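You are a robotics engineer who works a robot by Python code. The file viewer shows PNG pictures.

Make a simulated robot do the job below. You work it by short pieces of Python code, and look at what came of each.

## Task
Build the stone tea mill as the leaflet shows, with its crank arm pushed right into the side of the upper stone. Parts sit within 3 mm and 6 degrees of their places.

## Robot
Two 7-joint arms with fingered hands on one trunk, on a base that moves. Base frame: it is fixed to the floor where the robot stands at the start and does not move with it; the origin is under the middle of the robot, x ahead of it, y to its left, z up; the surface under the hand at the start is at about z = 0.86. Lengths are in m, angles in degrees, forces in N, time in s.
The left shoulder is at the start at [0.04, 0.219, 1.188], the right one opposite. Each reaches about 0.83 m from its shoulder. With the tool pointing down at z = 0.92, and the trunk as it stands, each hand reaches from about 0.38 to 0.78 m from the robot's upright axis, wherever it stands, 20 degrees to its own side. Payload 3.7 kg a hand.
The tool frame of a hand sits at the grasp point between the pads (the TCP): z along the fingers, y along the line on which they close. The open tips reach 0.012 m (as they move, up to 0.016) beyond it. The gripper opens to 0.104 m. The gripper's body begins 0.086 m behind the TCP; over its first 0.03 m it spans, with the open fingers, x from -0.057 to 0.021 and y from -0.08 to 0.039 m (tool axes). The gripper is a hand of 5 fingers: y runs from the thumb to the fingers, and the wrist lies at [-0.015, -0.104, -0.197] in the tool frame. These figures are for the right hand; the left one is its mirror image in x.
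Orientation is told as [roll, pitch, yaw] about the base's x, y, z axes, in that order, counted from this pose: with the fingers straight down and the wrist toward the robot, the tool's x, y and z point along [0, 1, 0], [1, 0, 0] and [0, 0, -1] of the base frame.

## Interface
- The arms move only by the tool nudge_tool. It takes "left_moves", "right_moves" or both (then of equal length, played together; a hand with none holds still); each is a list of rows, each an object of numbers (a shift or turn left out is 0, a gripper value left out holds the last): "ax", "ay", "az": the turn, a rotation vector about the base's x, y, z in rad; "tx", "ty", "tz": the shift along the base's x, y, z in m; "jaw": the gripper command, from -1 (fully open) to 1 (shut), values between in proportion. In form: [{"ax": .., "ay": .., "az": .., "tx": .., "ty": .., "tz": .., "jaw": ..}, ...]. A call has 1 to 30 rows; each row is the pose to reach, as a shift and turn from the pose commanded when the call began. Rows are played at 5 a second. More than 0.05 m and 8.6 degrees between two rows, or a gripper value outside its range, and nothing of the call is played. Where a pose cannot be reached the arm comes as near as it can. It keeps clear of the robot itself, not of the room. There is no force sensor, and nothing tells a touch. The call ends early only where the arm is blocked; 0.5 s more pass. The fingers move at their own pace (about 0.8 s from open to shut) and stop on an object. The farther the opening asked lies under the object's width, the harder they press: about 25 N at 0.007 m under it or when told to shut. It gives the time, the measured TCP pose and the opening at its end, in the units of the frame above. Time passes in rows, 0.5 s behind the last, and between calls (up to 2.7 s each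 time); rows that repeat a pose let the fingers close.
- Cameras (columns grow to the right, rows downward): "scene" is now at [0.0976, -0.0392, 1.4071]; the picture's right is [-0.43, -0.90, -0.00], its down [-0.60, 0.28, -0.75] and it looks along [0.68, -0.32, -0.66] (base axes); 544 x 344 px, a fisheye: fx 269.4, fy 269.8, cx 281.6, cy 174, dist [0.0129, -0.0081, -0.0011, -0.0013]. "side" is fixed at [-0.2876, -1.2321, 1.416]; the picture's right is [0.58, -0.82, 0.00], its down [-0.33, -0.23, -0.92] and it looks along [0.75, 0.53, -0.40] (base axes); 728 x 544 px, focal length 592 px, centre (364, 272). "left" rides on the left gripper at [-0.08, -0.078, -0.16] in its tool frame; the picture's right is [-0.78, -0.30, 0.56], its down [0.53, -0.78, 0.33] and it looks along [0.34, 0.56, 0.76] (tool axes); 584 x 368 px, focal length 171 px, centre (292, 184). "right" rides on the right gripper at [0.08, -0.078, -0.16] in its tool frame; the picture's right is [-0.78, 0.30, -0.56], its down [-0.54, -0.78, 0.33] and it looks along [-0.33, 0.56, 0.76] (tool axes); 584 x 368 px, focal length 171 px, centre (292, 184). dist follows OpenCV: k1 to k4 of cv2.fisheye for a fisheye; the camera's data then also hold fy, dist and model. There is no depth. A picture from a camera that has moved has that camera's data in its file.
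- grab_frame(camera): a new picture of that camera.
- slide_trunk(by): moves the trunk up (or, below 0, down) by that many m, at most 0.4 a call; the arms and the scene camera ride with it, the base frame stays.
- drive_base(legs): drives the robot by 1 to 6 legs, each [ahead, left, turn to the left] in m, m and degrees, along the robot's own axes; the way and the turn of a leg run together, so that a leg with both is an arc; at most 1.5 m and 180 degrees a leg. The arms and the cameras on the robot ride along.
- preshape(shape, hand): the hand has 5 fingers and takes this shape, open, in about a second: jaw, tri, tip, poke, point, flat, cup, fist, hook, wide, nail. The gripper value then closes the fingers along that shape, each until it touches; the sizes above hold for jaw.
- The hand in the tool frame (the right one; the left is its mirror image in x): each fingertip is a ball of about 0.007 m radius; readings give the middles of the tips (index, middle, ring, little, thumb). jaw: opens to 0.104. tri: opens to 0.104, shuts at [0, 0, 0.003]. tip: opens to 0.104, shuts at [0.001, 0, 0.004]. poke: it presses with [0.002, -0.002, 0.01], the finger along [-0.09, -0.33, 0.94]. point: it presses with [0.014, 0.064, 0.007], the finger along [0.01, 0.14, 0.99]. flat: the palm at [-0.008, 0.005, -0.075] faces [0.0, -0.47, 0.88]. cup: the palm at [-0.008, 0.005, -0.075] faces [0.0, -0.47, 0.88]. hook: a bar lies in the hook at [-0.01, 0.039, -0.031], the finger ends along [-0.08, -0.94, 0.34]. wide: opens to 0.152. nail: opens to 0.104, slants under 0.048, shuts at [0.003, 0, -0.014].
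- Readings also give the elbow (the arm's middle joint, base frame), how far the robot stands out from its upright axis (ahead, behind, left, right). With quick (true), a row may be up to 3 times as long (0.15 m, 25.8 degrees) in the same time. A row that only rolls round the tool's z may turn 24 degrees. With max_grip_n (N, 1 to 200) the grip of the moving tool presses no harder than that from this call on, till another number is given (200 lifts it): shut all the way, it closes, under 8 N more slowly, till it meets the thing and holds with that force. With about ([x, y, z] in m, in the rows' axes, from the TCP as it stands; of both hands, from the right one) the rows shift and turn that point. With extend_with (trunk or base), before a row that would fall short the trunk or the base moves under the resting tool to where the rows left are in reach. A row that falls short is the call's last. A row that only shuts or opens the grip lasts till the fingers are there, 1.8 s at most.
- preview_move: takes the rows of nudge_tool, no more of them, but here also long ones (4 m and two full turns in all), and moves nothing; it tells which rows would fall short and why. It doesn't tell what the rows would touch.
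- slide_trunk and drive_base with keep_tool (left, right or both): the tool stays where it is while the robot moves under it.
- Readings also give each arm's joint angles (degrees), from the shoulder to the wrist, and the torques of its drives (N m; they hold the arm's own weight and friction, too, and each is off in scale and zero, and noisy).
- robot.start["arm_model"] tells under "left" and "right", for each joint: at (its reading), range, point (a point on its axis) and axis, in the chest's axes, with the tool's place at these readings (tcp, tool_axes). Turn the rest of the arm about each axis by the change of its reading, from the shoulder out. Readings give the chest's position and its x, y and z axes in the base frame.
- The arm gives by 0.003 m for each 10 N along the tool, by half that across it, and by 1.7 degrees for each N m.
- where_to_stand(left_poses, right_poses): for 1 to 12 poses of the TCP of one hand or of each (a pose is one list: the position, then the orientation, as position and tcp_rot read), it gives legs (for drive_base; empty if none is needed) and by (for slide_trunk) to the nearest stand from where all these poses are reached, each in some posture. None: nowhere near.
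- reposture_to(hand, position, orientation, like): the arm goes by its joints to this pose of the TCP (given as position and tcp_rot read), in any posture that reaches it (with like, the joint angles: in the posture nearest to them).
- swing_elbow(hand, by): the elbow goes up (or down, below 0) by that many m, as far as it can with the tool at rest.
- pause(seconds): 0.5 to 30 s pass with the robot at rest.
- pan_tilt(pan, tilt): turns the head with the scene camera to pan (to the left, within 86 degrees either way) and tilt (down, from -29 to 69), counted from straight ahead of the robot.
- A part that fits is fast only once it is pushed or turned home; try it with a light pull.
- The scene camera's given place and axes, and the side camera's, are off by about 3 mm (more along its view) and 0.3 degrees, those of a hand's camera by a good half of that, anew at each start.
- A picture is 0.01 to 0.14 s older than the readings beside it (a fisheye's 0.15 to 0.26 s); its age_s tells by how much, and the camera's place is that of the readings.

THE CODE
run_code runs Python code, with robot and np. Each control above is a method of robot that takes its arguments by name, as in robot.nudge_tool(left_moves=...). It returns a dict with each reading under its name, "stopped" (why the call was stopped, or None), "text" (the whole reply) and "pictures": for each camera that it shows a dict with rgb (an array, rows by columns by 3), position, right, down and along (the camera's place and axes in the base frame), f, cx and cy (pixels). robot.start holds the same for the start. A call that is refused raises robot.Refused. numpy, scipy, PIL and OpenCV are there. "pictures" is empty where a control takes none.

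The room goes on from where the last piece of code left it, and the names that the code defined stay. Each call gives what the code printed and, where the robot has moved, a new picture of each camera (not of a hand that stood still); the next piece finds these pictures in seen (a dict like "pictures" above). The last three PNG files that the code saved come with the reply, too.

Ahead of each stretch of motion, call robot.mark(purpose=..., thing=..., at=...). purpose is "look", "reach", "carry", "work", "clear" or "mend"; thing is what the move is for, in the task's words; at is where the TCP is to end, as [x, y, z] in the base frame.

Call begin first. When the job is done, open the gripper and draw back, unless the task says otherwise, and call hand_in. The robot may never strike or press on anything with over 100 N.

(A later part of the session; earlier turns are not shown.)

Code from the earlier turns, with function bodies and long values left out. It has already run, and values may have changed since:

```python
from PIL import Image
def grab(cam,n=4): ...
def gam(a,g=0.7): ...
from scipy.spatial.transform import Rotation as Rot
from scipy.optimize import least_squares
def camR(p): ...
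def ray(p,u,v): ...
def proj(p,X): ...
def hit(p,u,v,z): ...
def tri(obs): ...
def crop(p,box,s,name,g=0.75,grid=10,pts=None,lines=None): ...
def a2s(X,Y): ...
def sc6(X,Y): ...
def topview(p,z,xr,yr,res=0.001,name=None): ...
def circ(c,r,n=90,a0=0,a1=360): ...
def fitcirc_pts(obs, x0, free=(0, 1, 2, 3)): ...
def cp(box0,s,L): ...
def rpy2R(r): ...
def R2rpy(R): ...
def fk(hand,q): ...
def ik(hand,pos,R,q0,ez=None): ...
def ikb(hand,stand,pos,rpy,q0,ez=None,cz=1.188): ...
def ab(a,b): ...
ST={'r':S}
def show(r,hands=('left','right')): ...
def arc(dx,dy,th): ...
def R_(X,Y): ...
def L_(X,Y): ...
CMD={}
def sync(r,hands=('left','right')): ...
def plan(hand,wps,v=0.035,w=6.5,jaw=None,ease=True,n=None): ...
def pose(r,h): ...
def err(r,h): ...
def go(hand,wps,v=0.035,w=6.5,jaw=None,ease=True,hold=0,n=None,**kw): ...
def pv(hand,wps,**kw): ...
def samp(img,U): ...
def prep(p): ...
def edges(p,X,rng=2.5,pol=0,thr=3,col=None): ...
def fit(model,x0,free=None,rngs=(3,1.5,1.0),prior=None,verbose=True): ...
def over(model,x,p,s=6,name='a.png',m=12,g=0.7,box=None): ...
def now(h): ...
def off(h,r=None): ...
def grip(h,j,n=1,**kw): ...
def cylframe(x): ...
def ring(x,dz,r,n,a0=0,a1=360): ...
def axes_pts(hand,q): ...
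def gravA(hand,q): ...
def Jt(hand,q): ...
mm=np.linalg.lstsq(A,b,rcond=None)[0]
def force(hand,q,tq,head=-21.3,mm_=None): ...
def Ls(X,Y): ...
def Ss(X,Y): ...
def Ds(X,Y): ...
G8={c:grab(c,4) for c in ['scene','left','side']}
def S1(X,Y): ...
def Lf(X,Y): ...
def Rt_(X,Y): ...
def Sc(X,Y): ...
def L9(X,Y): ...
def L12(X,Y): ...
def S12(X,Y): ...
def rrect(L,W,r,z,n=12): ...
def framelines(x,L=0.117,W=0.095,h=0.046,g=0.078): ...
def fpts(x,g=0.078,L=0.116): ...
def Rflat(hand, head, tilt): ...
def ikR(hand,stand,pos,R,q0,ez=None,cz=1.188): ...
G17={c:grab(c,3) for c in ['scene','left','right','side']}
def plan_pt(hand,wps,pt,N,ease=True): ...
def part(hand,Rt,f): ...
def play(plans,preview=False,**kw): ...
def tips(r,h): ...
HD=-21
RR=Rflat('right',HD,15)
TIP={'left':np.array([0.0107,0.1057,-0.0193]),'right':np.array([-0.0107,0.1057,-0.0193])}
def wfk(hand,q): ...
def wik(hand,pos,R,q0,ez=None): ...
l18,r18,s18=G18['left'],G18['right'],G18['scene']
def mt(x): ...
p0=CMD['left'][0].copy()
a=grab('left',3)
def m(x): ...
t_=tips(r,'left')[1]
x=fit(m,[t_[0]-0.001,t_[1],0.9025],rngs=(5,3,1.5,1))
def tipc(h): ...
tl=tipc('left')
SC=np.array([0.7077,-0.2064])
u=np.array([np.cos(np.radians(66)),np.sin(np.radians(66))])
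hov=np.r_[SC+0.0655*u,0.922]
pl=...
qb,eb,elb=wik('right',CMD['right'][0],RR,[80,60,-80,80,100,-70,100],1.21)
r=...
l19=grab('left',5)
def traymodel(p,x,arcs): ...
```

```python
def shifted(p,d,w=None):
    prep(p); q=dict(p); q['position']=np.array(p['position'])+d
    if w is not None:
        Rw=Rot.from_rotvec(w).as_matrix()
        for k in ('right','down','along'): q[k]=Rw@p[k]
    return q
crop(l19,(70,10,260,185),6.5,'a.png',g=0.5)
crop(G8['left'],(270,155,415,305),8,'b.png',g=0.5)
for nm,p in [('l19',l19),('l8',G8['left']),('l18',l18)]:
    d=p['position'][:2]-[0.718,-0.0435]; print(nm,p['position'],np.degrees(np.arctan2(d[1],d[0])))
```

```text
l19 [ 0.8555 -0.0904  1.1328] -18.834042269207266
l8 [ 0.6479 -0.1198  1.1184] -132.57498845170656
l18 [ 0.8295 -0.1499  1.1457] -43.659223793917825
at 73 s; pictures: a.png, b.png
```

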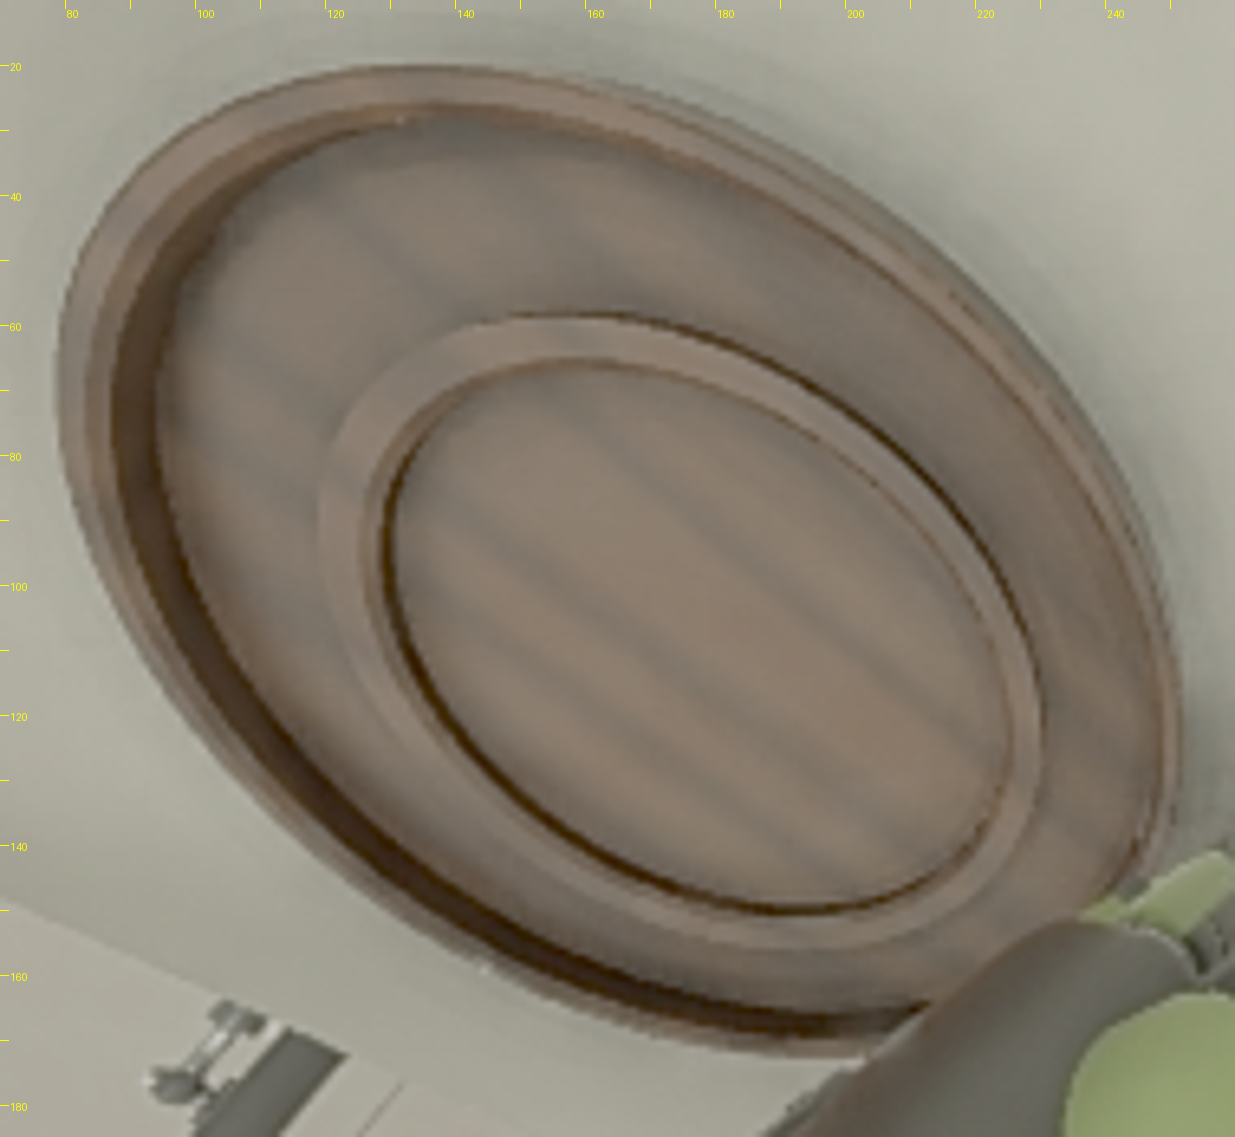

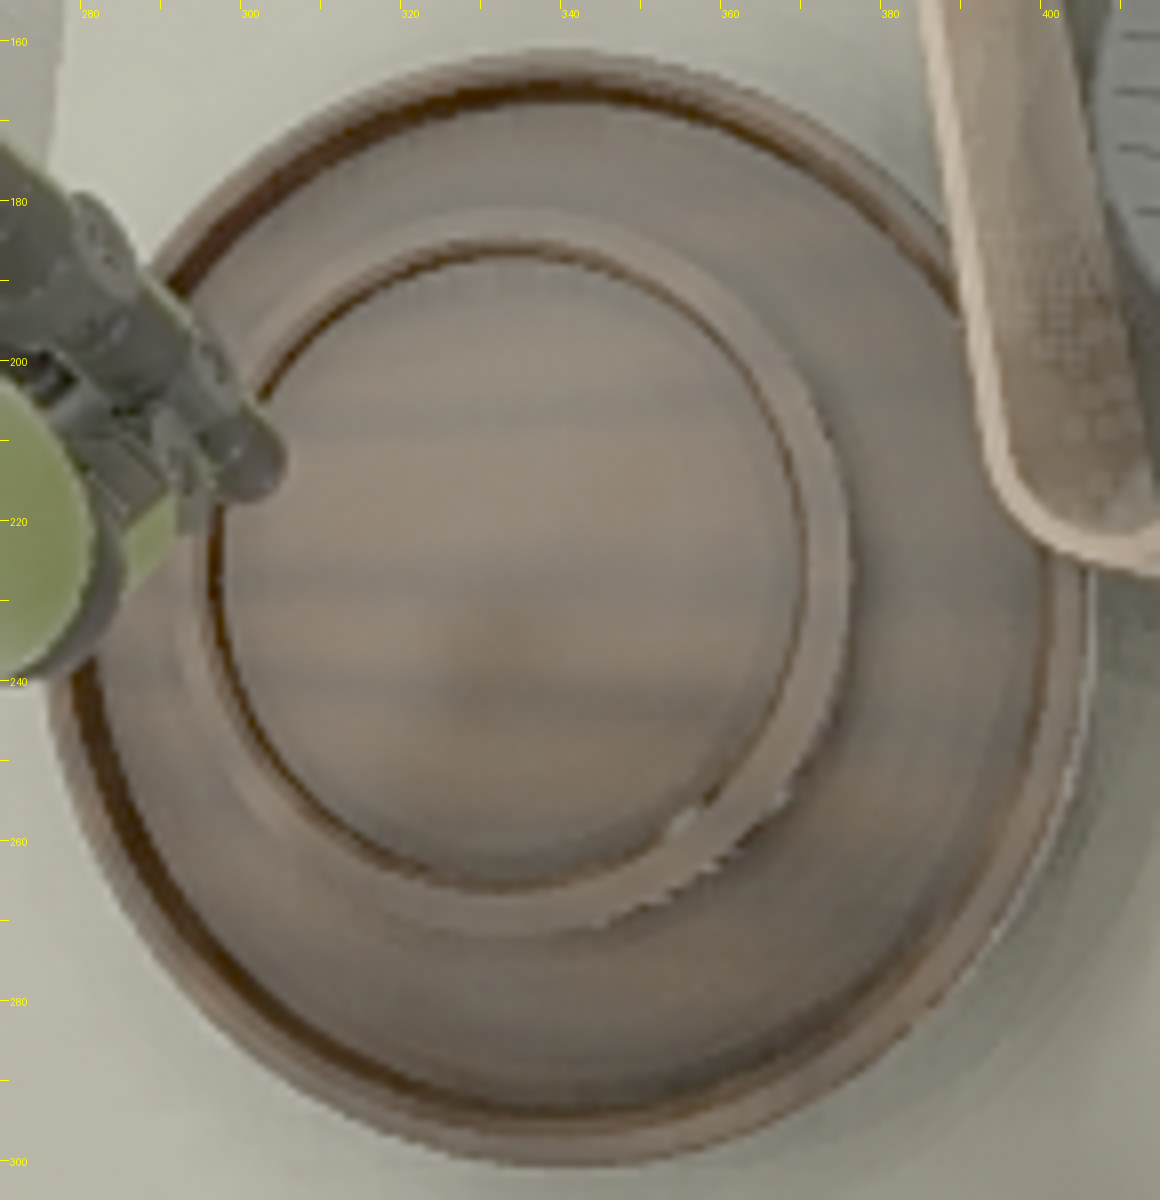

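```python
def circres(p,c,rad,U):
    C=proj(p,circ(c,rad,721)); out=[]
    for u in U:
        i=np.argmin(((C[:-1]-u)**2).sum(1)); t=C[i+1]-C[i]; t/=np.linalg.norm(t)
        out.append((u[0]-C[i,0])*t[1]-(u[1]-C[i,1])*t[0])
    return np.array(out)
A_=lambda L:cp((70,10),6.5,L); B_=lambda L:cp((270,155),8,L)
l8=G8['left']
dat=[(0,'ro',A_([(57,370),(90,215),(200,110),(100,600),(220,785),(400,935),(600,1022),(820,1057)])),
(0,'rb',A_([(800,183),(1000,330),(1130,520)])),
(0,'rf',A_([(157,400),(185,550),(280,715),(430,860),(600,965),(800,1010)])),
(0,'if',A_([(397,540),(425,660),(520,785),(660,875),(790,903),(900,882)])),
(0,'it',A_([(360,550),(415,420),(570,357),(750,400),(920,525),(1012,690)])),
(0,'ot',A_([(318,520),(400,372),(570,318),(760,367),(940,503),(1038,690),(960,892),(800,950)])),
(1,'ro',B_([(47,720),(130,950),(330,1115),(570,1167),(830,1090),(1010,900),(1088,620),(850,145),(560,50),(300,115)])),
(1,'rf',B_([(200,285),(350,150),(560,101),(750,140),(100,690),(170,900),(350,1058)])),
(1,'if',B_([(222,570),(275,395),(390,285),(520,256),(250,720),(350,843)])),
(1,'ot',B_([(850,570),(800,400),(660,245),(510,208),(790,770),(650,905),(500,937)]))]
names=['x0','y0','x1','y1','dz1','Ro','zr','Ri','zf','ri','zt','rt','ro2']
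def res(v):
    d=dict(zip(names,v)); out=[]
    for k,nm,U in dat:
        p=[l19,l8][k]; c=[d['x%d'%k],d['y%d'%k]]; dz=d['dz1']*k
        z,rad={'ro':(d['zr'],d['Ro']),'rb':(0.8625,d['Ro']),'rf':(d['zf'],d['Ri']),'if':(d['zf'],d['ri']),'it':(d['zt'],d['rt']),'ot':(d['zt'],d['ro2'])}[nm]
        out.append(circres(p,[*c,z+dz],rad,U))
    out.append([d['dz1']/0.003])
    return np.concatenate(out)
rr=least_squares(res,[0.72,-0.044,0.718,-0.043,0,0.092,0.888,0.086,0.876,0.055,0.882,0.057,0.062],x_scale=0.001)
TR=dict(zip(names,rr.x)); print({k:round(v,4) for k,v in TR.items()},np.std(rr.fun))
def m(x): return [(l19,circ(x[:3],0.054,50,-190,-20),{}),(l19,circ([x[0],x[1],x[2]],0.0053,20),{})]
print(fit(m,[0.7077,-0.2064,0.9025]))
```

```text
{'x0': np.float64(0.7061), 'y0': np.float64(-0.0384), 'x1': np.float64(0.7256), 'y1': np.float64(-0.0335), 'dz1': np.float64(0.0038), 'Ro': np.float64(0.1024), 'zr': np.float64(0.8664), 'Ri': np.float64(0.0983), 'zf': np.float64(0.8473), 'ri': np.float64(0.0623), 'zt': np.float64(0.8585), 'rt': np.float64(0.0627), 'ro2': np.float64(0.0689)} 0.587783165120743
fit [ 0.7099 -0.205   0.9035] n 68 mad px 0.10 sd [0.0004 0.0005 0.0007]
[ 0.7099 -0.205   0.9035]
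at 73 s; pictures: none, as the robot has not moved
```

```python
def res2(v):
    d=dict(zip(names,v)); return np.r_[res(v),(d['x0']-d['x1'])/0.001,(d['y0']-d['y1'])/0.001,d['dz1']/0.001]
rr=least_squares(res2,[0.72,-0.044,0.718,-0.043,0,0.092,0.888,0.086,0.876,0.055,0.882,0.057,0.062],x_scale=0.001)
TR=dict(zip(names,rr.x)); print({k:float(round(v,4)) for k,v in TR.items()},np.std(rr.fun)); print(rr.fun.round(1))
c=[TR['x0'],TR['y0']]
crop(l19,(70,10,260,185),6.5,'a.png',g=0.5,lines=[circ([*c,TR['zr']],TR['Ro']),circ([*c,TR['zf']],TR['Ri']),circ([*c,TR['zf']],TR['ri']),circ([*c,TR['zt']],TR['ro2']),circ([*c,0.8625],TR['Ro'])])
crop(G17['side'],(170,200,270,260),11,'b.png',g=0.5,lines=[circ([*c,TR['zr']],TR['Ro']),circ([*c,0.8625],TR['Ro'])])
```

```text
{'x0': 0.718, 'y0': -0.0421, 'x1': 0.7187, 'y1': -0.0411, 'dz1': 0.0023, 'Ro': 0.0929, 'zr': 0.8897, 'Ri': 0.0902, 'zf': 0.8703, 'ri': 0.0573, 'zt': 0.8802, 'rt': 0.0575, 'ro2': 0.0631} 0.8515482754963342
[ 1.4 -1.1 -1.9  0.2 -0.6 -0.5  0.8  1.2  3.1  1.7  1.1  0.8  0.5  0.6  0.7 -0.5 -0.   1.1  0.4  0.  -0.2  0.1  0.9 -0.1  0.7 -0.1  0.1 -0.1 -0.9
 -0.5  0.9 -0.1 -0.3 -0.5 -0.8  0.9 -0.6  0.7 -1.  -0.   0.4 -0.1 -0.5 -1.1 -0.4  0.  -0.4 -0.5 -1.2 -0.4  0.  -0.4 -1.5  0.1 -0.3 -0.2 -0.7 -0.3
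 -0.8 -0.9  0.   0.9 -0.5 -0.7  0.6 -0.1 -0.2  0.8 -0.8 -1.   2.3]
at 73 s; pictures: a.png, b.png
```

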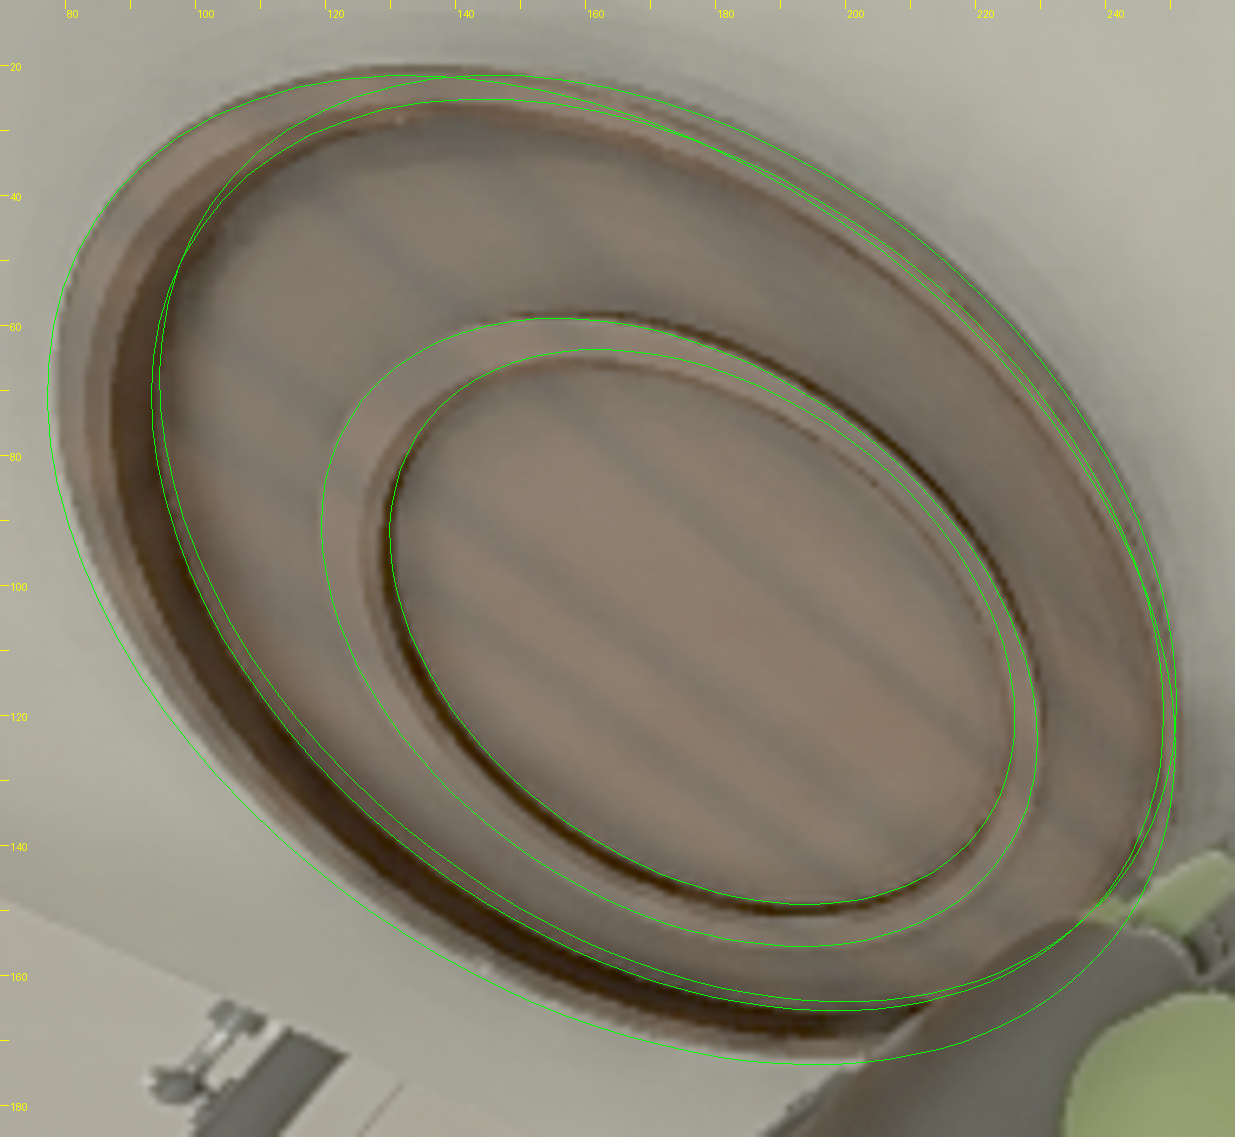

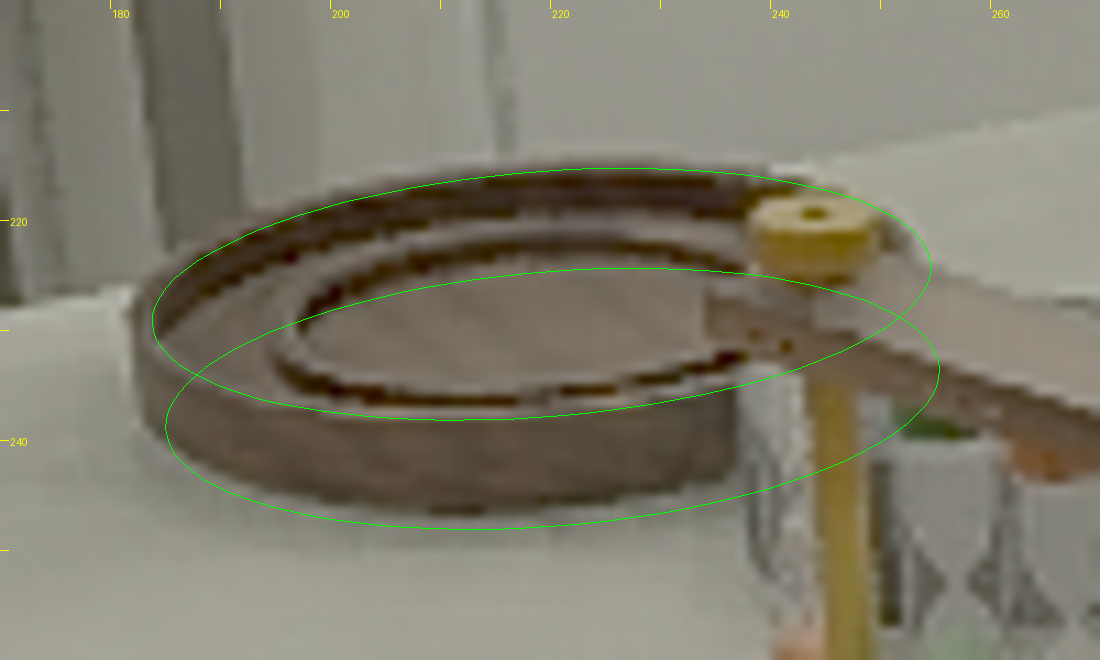

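```python
robot.mark(purpose='mend',thing='lower stone, pushed clear of the tray rim',at=[0.732,-0.223,0.992])
tl=tipc('left')
pl={'left':plan_pt('left',[(tl+[0,0,-0.029],None,1),(tl+[0.001,-0.033,-0.029],None,1.3)],TIP['left'],18),
    'right':plan_pt('right',[((0.56,-0.44,1.06),None,1),((0.675,-0.355,1.04),None,1.2),((0.692,-0.315,0.96),None,1)],TIP['right'],18)}
if play(pl,preview=True):
    r=play(pl)
    print(force('left',r['left_joint angles'],r['left_joint torques'],-21.7),r['left_fingertips']); print(tips(r,'left'),tips(r,'right'))
    G20={c:grab(c,4) for c in ['scene','left','right']}
    crop(G20['left'],(200,90,400,250),6,'a.png',g=0.6)
    crop(G20['right'],(220,110,380,250),7,'b.png',g=0.6,pts=tips(r,'left'))
    crop(G20['scene'],(240,100,400,240),7,'c.png',g=0.6)
```

```text
left max step 0.006 0.0
right max step 0.028 0.0
every row is in reach
left fingertips at the last pose, as now bent (base frame): [[0.757, -0.185, 0.904], [0.736, -0.179, 0.893], [0.716, -0.169, 0.902], [0.698, -0.155, 0.926], [0.789, -0.183, 0.947]]
right fingertips at the last pose, as now bent (base frame): [[0.712, -0.323, 0.971], [0.691, -0.316, 0.96], [0.671, -0.31, 0.969], [0.649, -0.306, 0.994], [0.734, -0.348, 1.015]]
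left err [ 1.5  2.2 -0.2] [ 0.52 -0.3   0.09]
right err [-0.6 -0.6  0.6] [ 0.25  0.07 -0.02]
t 77.3 stopped None base [0.2348, 0.0456, -21.7] chest [0.2357, 0.0414, 1.1917]
left [0.7315, -0.2211, 0.9914] [-0.4, 76.3, 68.7] gap 0.0001 q [63.2, 14.4, -52.1, 71.9, -98.0, 79.5, -45.1] el [0.6348, 0.1898, 1.0642] tq [11.29, -2.39, 3.21, 3.68, 1.42, -0.63, -0.03]
right [0.7167, -0.2795, 1.0592] [-0.7, 77.1, -111.7] gap 0.0 q [83.0, 42.2, -75.2, 72.8, 116.9, -78.3, 118.0] el [0.3455, -0.4504, 1.1692] tq [15.6, 3.12, 6.38, 1.08, 0.55, 0.38, 0.08]
(array([3.5, 2.5, 0.2]), array([ 0.3 ,  1.03, -0.57, -0.49,  0.33, -0.13,  0.16])) [[-0.0103, 0.0958, -0.0238], [0.0097, 0.106, -0.0189], [0.0328, 0.0963, -0.0228], [0.0549, 0.0755, -0.0358], [-0.0406, 0.057, -0.0465]]
[[ 0.7576 -0.182   0.904 ]
 [ 0.7381 -0.1771  0.8929]
 [ 0.717  -0.1674  0.9032]
 [ 0.6991 -0.1523  0.9264]
 [ 0.7904 -0.1808  0.9471]] [[ 0.7121 -0.3259  0.9704]
 [ 0.6914 -0.3149  0.9609]
 [ 0.6699 -0.3104  0.9686]
 [ 0.6489 -0.3063  0.9946]
 [ 0.7336 -0.3473  1.0152]]
at 77 s; pictures: scene, right, left, side, a.png, b.png, c.png
```

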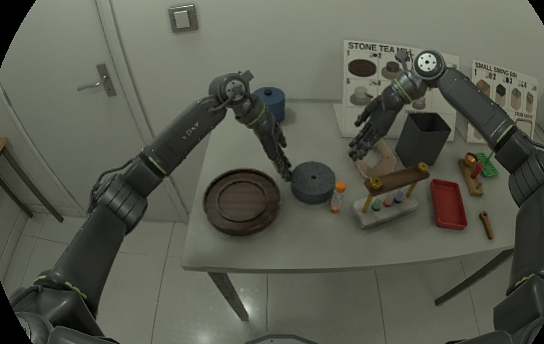

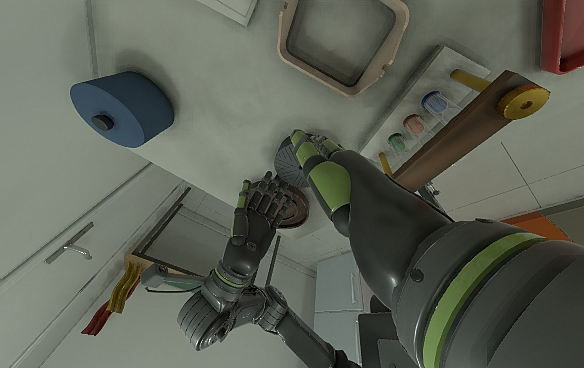

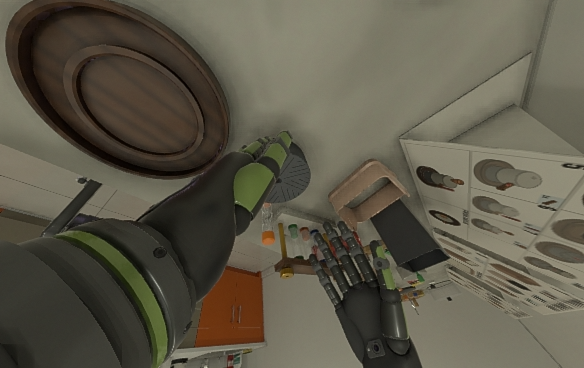

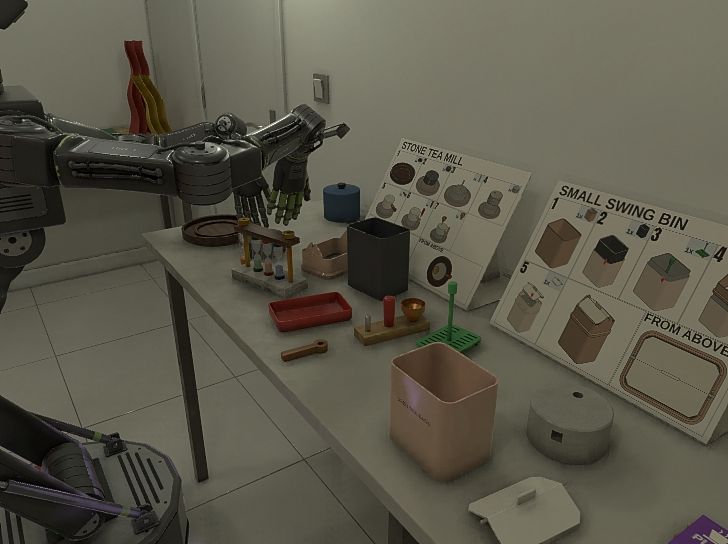

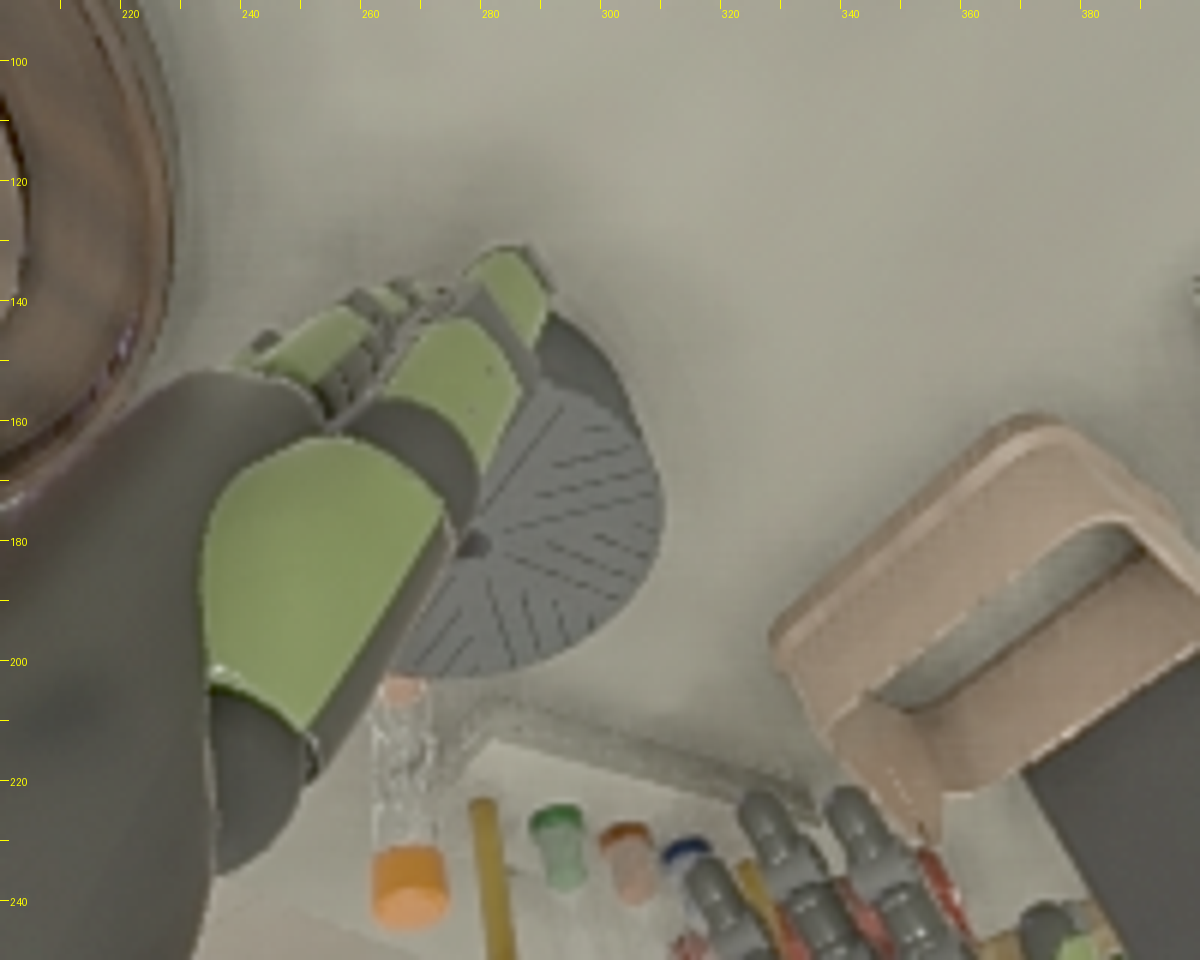

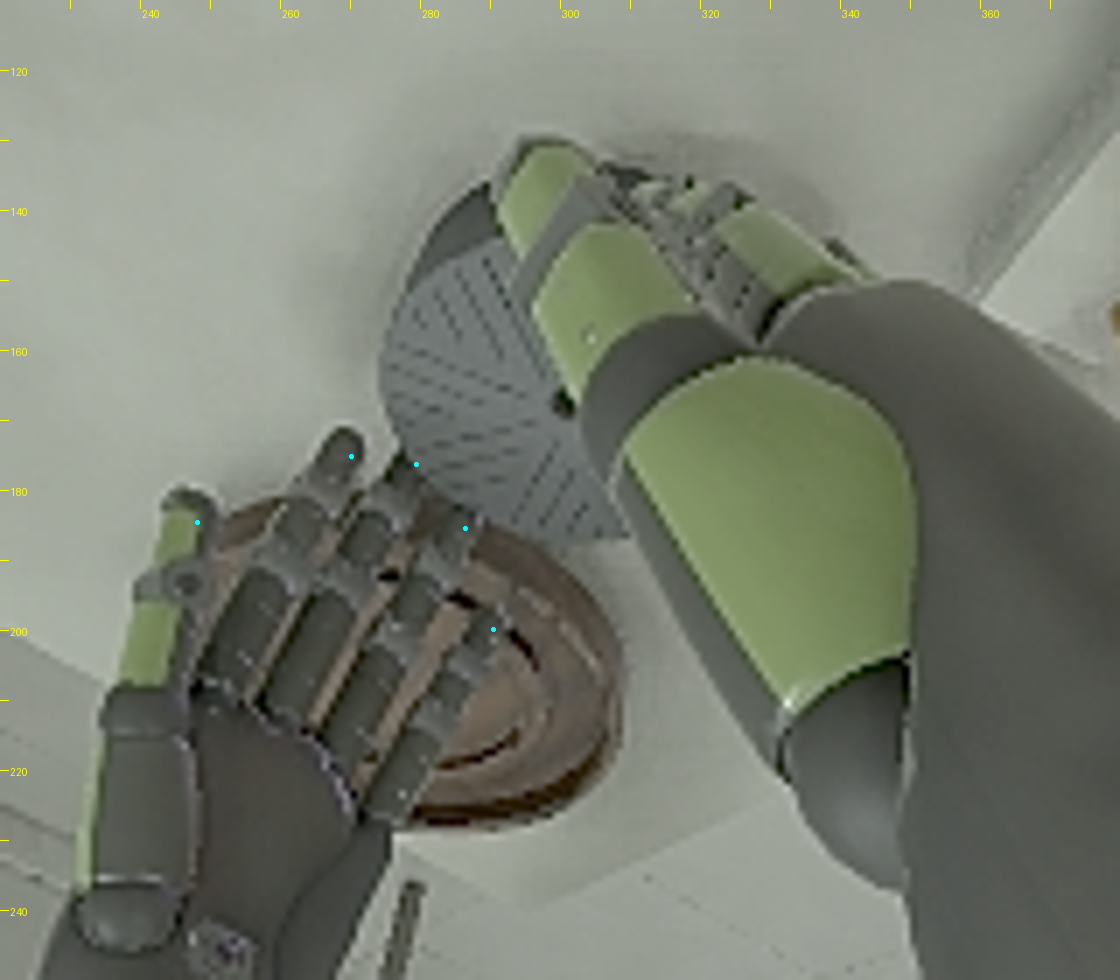

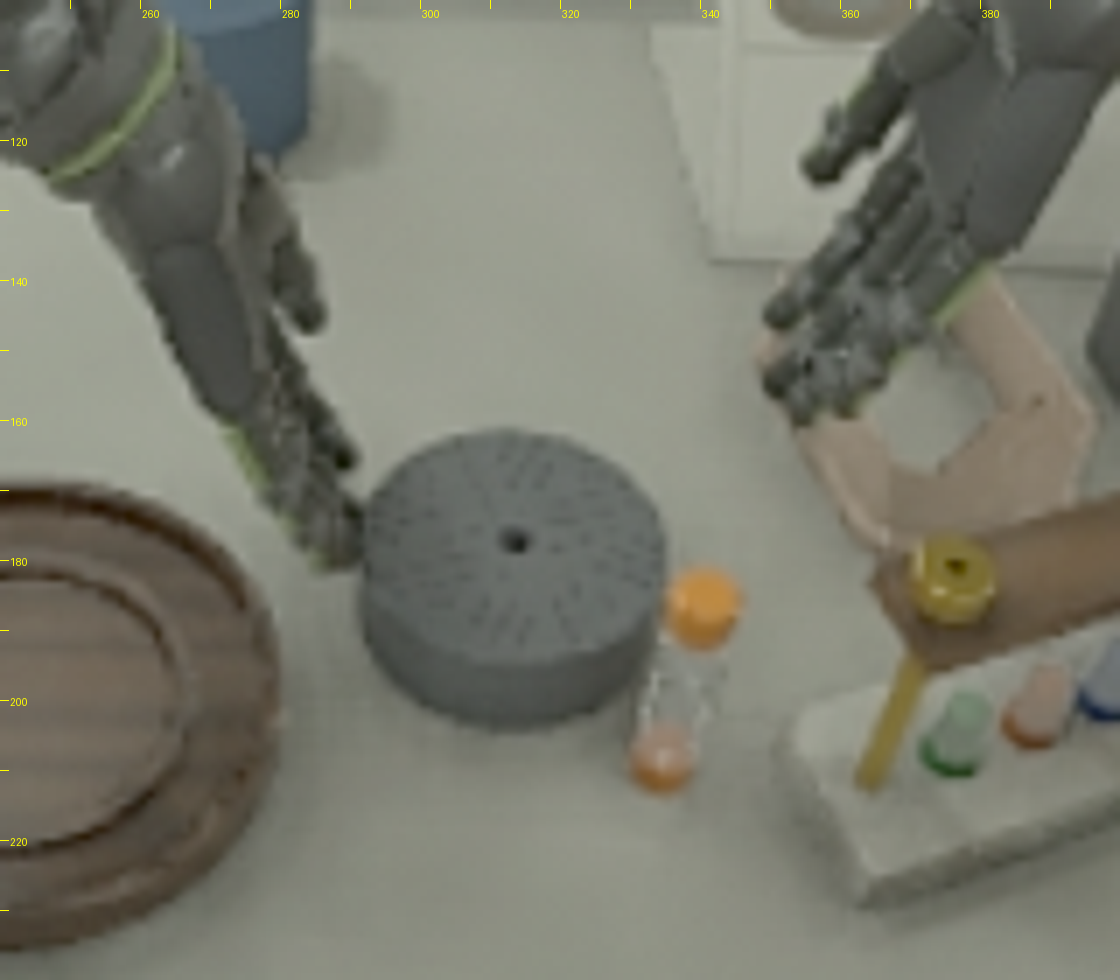

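```python
l20,r20,s20=G20['left'],G20['right'],G20['scene']
def m(x): return [(l20,circ(x[:3],0.054,60,-165,-15),{}),(l20,circ([x[0],x[1],x[2]-0.04],0.054,15,-25,0),{})]
c0=hit(l20,200+472/6,90+544/6,0.9025); print(c0); x1=fit(m,c0); a=over(m,x1,l20,8,None,m=25)
def m(x): return [(r20,circ(x[:3],0.054,60,-30,130),{}),(r20,circ([x[0],x[1],x[2]-0.04],0.054,15,-45,-15),{})]
c0=hit(r20,220+566/7,110+403/7,0.9025); print(c0); x2=fit(m,c0); b=over(m,x2,r20,8,None,m=25)
def m(x): return [(s20,circ(x[:3],0.054,90),{}),(s20,circ([x[0],x[1],x[2]-0.04],0.054,40,100,230),{})]
c0=hit(s20,240+516/7,100+541/7,0.9025); print(c0); x3=fit(m,c0,free=[0,1]); c=over(m,x3,s20,10,None,m=10)
def side_by(ims,name):
    W=sum(i.width for i in ims); H=max(i.height for i in ims); o=Image.new('RGB',(W,H)); x=0
    for i in ims: o.paste(i,(x,0)); x+=i.width
    o.save(name)
side_by([a,b],'a.png'); c.save('b.png')
print(tri([(l20,200+472/6,90+544/6),(r20,220+566/7,110+403/7)]))
```

```text
[ 0.7065 -0.2234  0.9025]
fit [ 0.7025 -0.2251  0.8981] n 72 mad px 0.08 sd [0.0004 0.0005 0.0006]
[ 0.7042 -0.2274  0.9025]
fit [ 0.7039 -0.2273  0.9032] n 71 mad px 0.14 sd [0.0001 0.0008 0.0009]
[ 0.7051 -0.2268  0.9025]
fit [ 0.705  -0.2265  0.9025] n 118 mad px 0.22 sd [0.0001 0.0001]
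(array([ 0.7039, -0.225 ,  0.8993]), array([-0.06,  0.07, -0.07, -0.09]))
at 77 s; pictures: a.png, b.png
```

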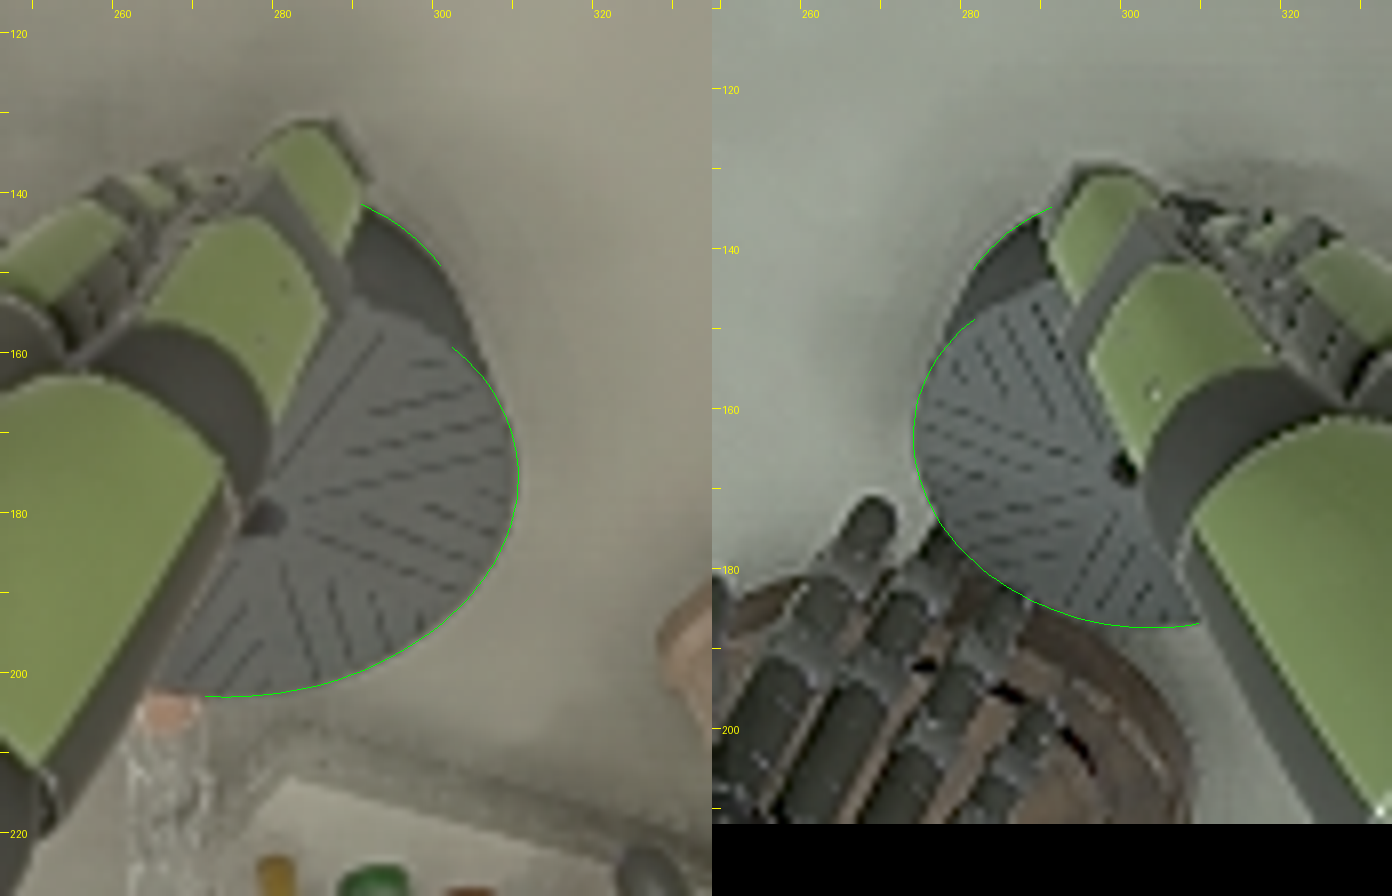

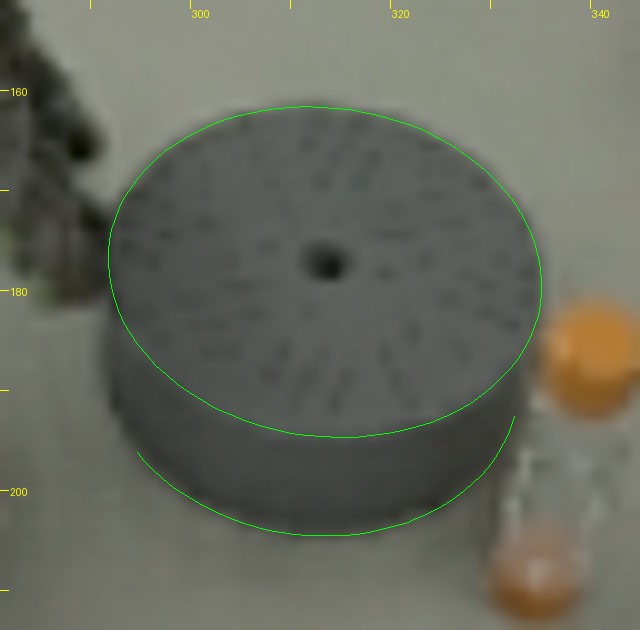

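```python
robot.mark(purpose='reach',thing='lower stone, between both hands',at=[0.712,-0.225,0.98])
C=np.array([0.704,-0.2262,0]); FW=np.array([np.cos(np.radians(HD)),np.sin(np.radians(HD)),0]); LF=np.array([-FW[1],FW[0],0])
RL2=Rflat('left',HD+4,15); RR2=Rflat('right',HD-4,15)
oL=np.array([0.0015,0.0005,0.0]); oR=np.array([-0.0006,-0.0006,0.0006])
Z=np.array([0,0,1.])
gl=C+0.0645*LF+0.011*FW+0.8815*Z-oL; gr=C-0.0645*LF+0.011*FW+0.8815*Z-oR
tl=tipc('left')
pl={'left':plan_pt('left',[(tl+0.004*LF,None,1),(gl+0.008*Z,RL2,1),(gl,RL2,1)],TIP['left'],8),
    'right':plan_pt('right',[(gr+0.035*Z-0.003*LF,RR2,1),(gr,RR2,1)],TIP['right'],8)}
r=play(pl); r_free=r
print(tips(r,'left')[1:3],tips(r,'right')[1:3])
def dforce(h,r,r0,head=-21.7):
    q=r[h+'_joint angles']; q0=r0[h+'_joint angles']
    res=np.array(r[h+'_joint torques'])-gravA(h,q)@mm-(np.array(r0[h+'_joint torques'])-gravA(h,q0)@mm)
    ax,pts,tcp,Rt=axes_pts(h,q); pt=tcp+Rt@PT[h]; J=np.array([np.cross(ax[i],pt-pts[i]) for i in range(7)])
    w=np.array([1/0.8,1/0.8,1/0.5,1/0.5,1/0.2,1/0.15,1/0.15])
    F=-np.linalg.lstsq(J*w[:,None],res*w,rcond=None)[0]
    return F.round(1),(res+J@F).round(2)   # chest axes: ahead, left, up
PT={h:TIP[h] for h in TIP}
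def both(dl,dr,n,rot=None,hold=0):
    pl={h:plan_pt(h,[(tipc(h)+d,None if rot is None else Rot.from_rotvec(rot[h]).as_matrix()@CMD[h][1],1)],TIP[h],n) for h,d in (('left',dl),('right',dr))}
    return play(pl)
r=both(-0.0105*LF,0.0105*LF,4)
for h in ('left','right'): print(h,dforce(h,r,r_free),r[h+'_fingertips'][:3],tips(r,h)[1:3])
G21={c:grab(c,3) for c in ['scene','left','right']}
side_by([crop(G21['left'],(230,120,360,230),5,None,g=0.6),crop(G21['right'],(230,120,360,230),5,None,g=0.6)],'a.png')
crop(G21['scene'],(250,120,380,230),8,'c.png',g=0.6)
```

```text
left max step 0.004 2.3
right max step 0.015 1.5
left err [ 0.3  1.1 -0.3] [ 0.06  0.2  -0.18]
right err [0.1 0.7 0.1] [ 0.18 -0.09  0.2 ]
t 79.6 stopped None base [0.2348, 0.0456, -21.7] chest [0.2359, 0.0411, 1.1968]
left [0.7339, -0.2133, 0.9798] [0.9, 76.9, 73.7] gap 0.0001 q [60.4, 16.7, -52.2, 75.6, -99.8, 76.5, -41.3] el [0.6295, 0.2042, 1.0543] tq [11.31, 0.0, 3.74, 2.35, 0.44, -0.3, -0.16]
right [0.7196, -0.2548, 0.9796] [0.0, 77.1, -114.8] gap 0.0 q [74.9, 42.1, -78.3, 77.6, 112.5, -65.8, 120.2] el [0.3446, -0.4489, 1.1372] tq [15.28, 2.95, 6.46, 1.3, 0.47, 0.43, 0.13]
[[ 0.7365 -0.1683  0.8814]
 [ 0.7154 -0.1599  0.8918]] [[ 0.6923 -0.2886  0.8812]
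 [ 0.6711 -0.2826  0.8889]]
left max step 0.003 0.0
right max step 0.003 0.0
left err [2.9 2.8 1. ] [ 0.71 -0.04 -0.08]
right err [-1.1 -3.5 -1.3] [-0.38  0.12  0.21]
t 80.9 stopped None base [0.2348, 0.0457, -21.7] chest [0.2357, 0.0413, 1.1968]
left [0.7328, -0.2214, 0.9811] [0.7, 76.2, 73.6] gap 0.0001 q [61.2, 15.2, -52.9, 74.3, -100.5, 76.5, -40.8] el [0.6313, 0.1967, 1.0594] tq [10.98, -2.95, 3.59, 2.36, 0.91, -0.66, -0.12]
right [0.7222, -0.2492, 0.9782] [0.2, 76.5, -114.6] gap 0.0 q [75.3, 41.1, -78.6, 77.7, 111.6, -65.5, 121.5] el [0.347, -0.4468, 1.1349] tq [15.23, 1.23, 6.18, 1.78, 0.81, 0.66, 0.15]
left (array([0.2, 3.3, 1.2]), array([ 0.26, -0.99,  0.22, -0.49, -0.04,  0.05,  0.02])) [[-0.0103, 0.0958, -0.0238], [0.0111, 0.1074, -0.0222], [0.0333, 0.0998, -0.0262]] [[ 0.7358 -0.173   0.8821]
 [ 0.7152 -0.1645  0.8905]]
right (array([-0.1, -2.4,  1.2]), array([ 0.43, -0.3 , -0.18, -0.1 , -0.01, -0.01,  0.02])) [[0.0126, 0.0966, -0.024], [-0.0098, 0.1073, -0.0216], [-0.0324, 0.0981, -0.025]] [[ 0.6941 -0.2869  0.8789]
 [ 0.6731 -0.2785  0.8886]]
at 81 s; pictures: scene, right, left, side, a.png, c.png
```

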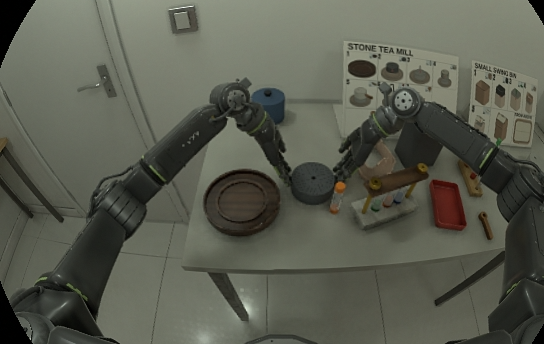

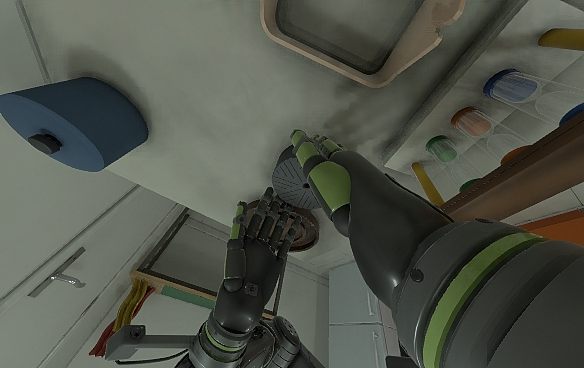

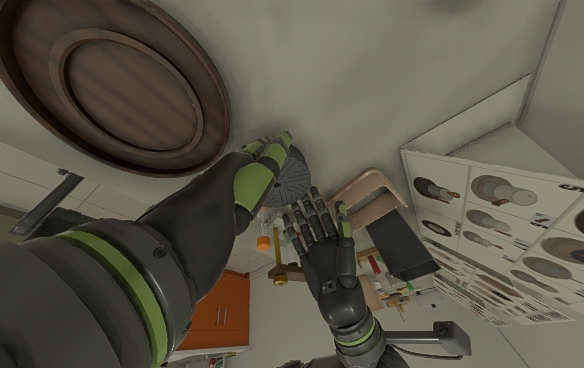

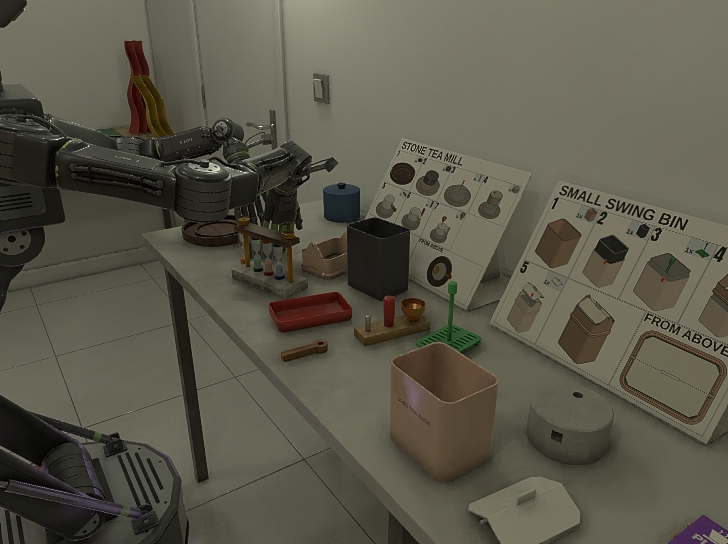

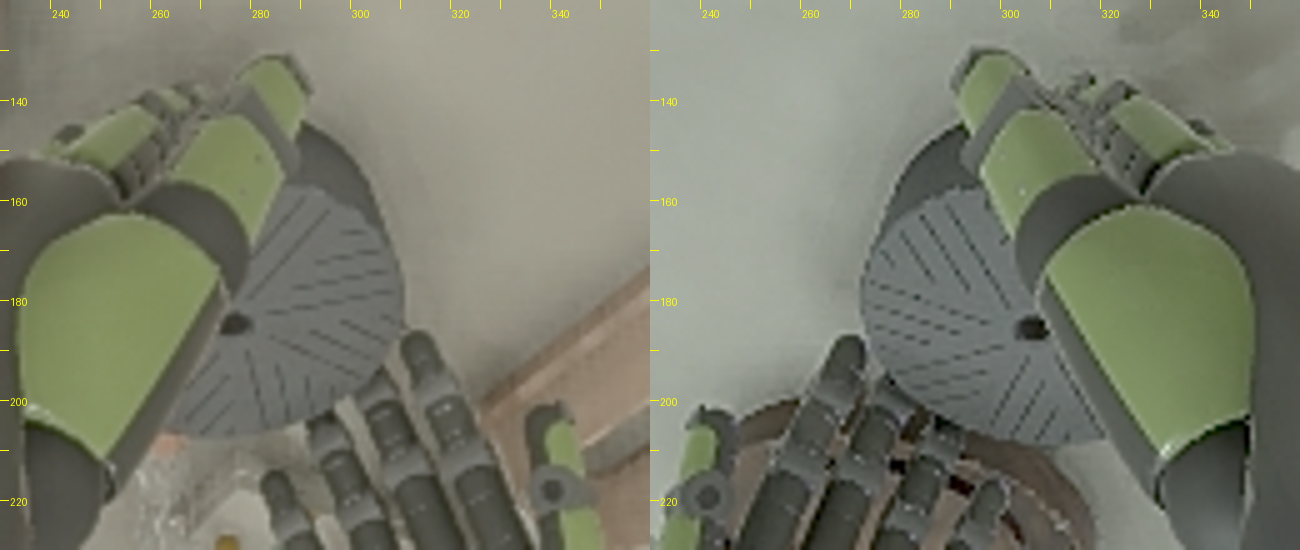

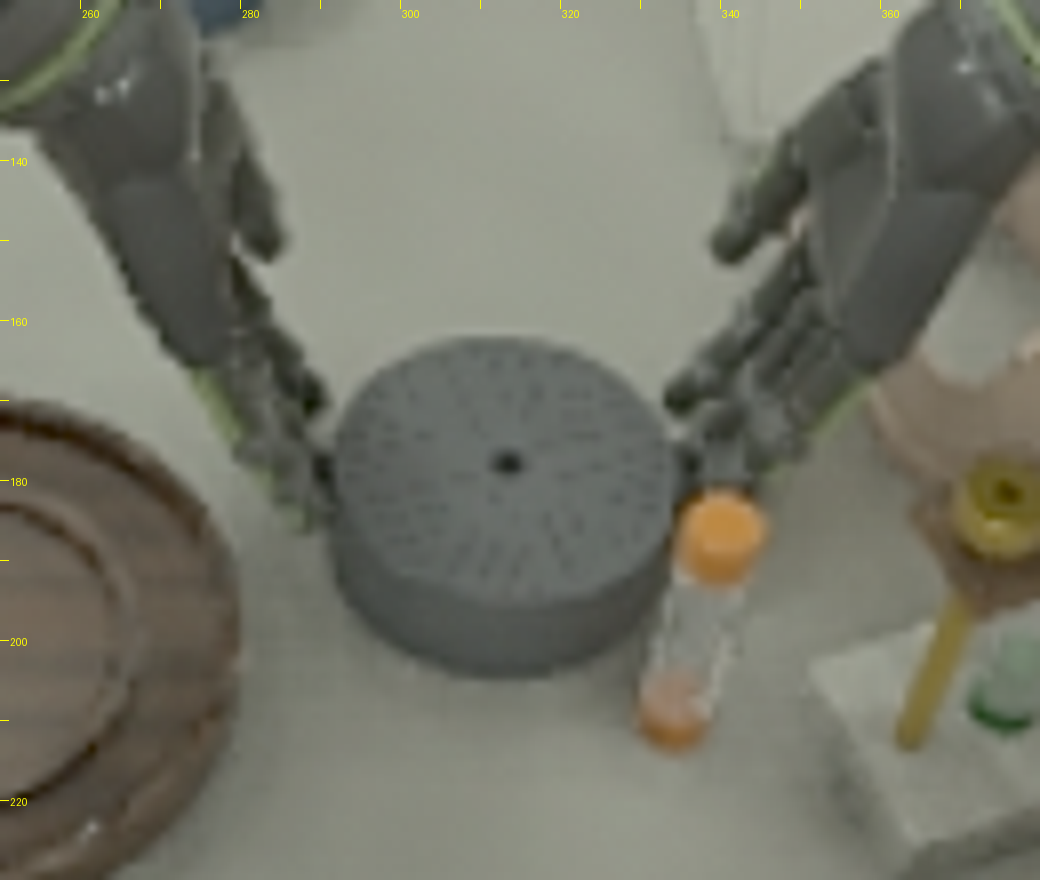

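```python
def tiltrot(deg): return {'left':-np.radians(deg)*FW,'right':np.radians(deg)*FW}
def fn(v): v=np.array(v); return np.c_[v[:,0],v[:,1]*0.882+v[:,2]*0.471,-v[:,1]*0.471+v[:,2]*0.882].round(4)
r=both(-0.014*LF,0.014*LF,5,rot=tiltrot(4))
for h in ('left','right'): print(h,dforce(h,r,r_free),'\n',fn(r[h+'_fingertips'][:3])-fn(r_free[h+'_fingertips'][:3]),'\n',tips(r,h)[1:3])
s=grab('scene',3); crop(s,(250,120,380,230),8,'c.png',g=0.6)
```

```text
left max step 0.002 1.2
right max step 0.002 1.2
left err [ 4.7  8.7 -0.6] [ 3.27 -0.88 -0.07]
right err [-2.4 -8.8 -0.9] [-2.74  1.19  0.18]
t 82.5 stopped None base [0.2348, 0.0457, -21.7] chest [0.2353, 0.0405, 1.1964]
left [0.732, -0.2221, 0.9822] [1.8, 77.5, 74.7] gap 0.0001 q [60.6, 15.3, -52.2, 74.1, -99.7, 76.0, -41.6] el [0.6305, 0.1973, 1.0567] tq [10.86, -10.68, 3.14, 5.41, 3.51, -2.07, 0.0]
right [0.7234, -0.248, 0.9813] [-1.0, 77.9, -115.8] gap 0.0 q [74.5, 41.0, -77.7, 77.0, 112.7, -65.5, 120.4] el [0.3472, -0.4448, 1.1312] tq [13.62, -3.94, 7.4, 5.18, 3.11, 2.07, 0.22]
left (array([ 3. , 14.9,  0.7]), array([ 0.8 , -1.2 , -0.05, -0.5 , -0.04,  0.06, -0.04])) 
 [[ 0.      0.      0.    ]
 [ 0.0006  0.0005 -0.0025]
 [ 0.0002  0.0023 -0.0033]] 
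 [[ 0.7339 -0.1757  0.8822]
 [ 0.7134 -0.1671  0.8907]]
right (array([ -0.8, -14.4,   2.6]), array([-0.67,  1.26, -0.02,  0.04,  0.13,  0.09,  0.13])) 
 [[ 0.      0.      0.    ]
 [ 0.0006  0.0012 -0.0047]
 [-0.0002 -0.0003 -0.0041]] 
 [[ 0.6952 -0.2844  0.8799]
 [ 0.6732 -0.2781  0.8892]]
at 82 s; pictures: scene, side, c.png
```

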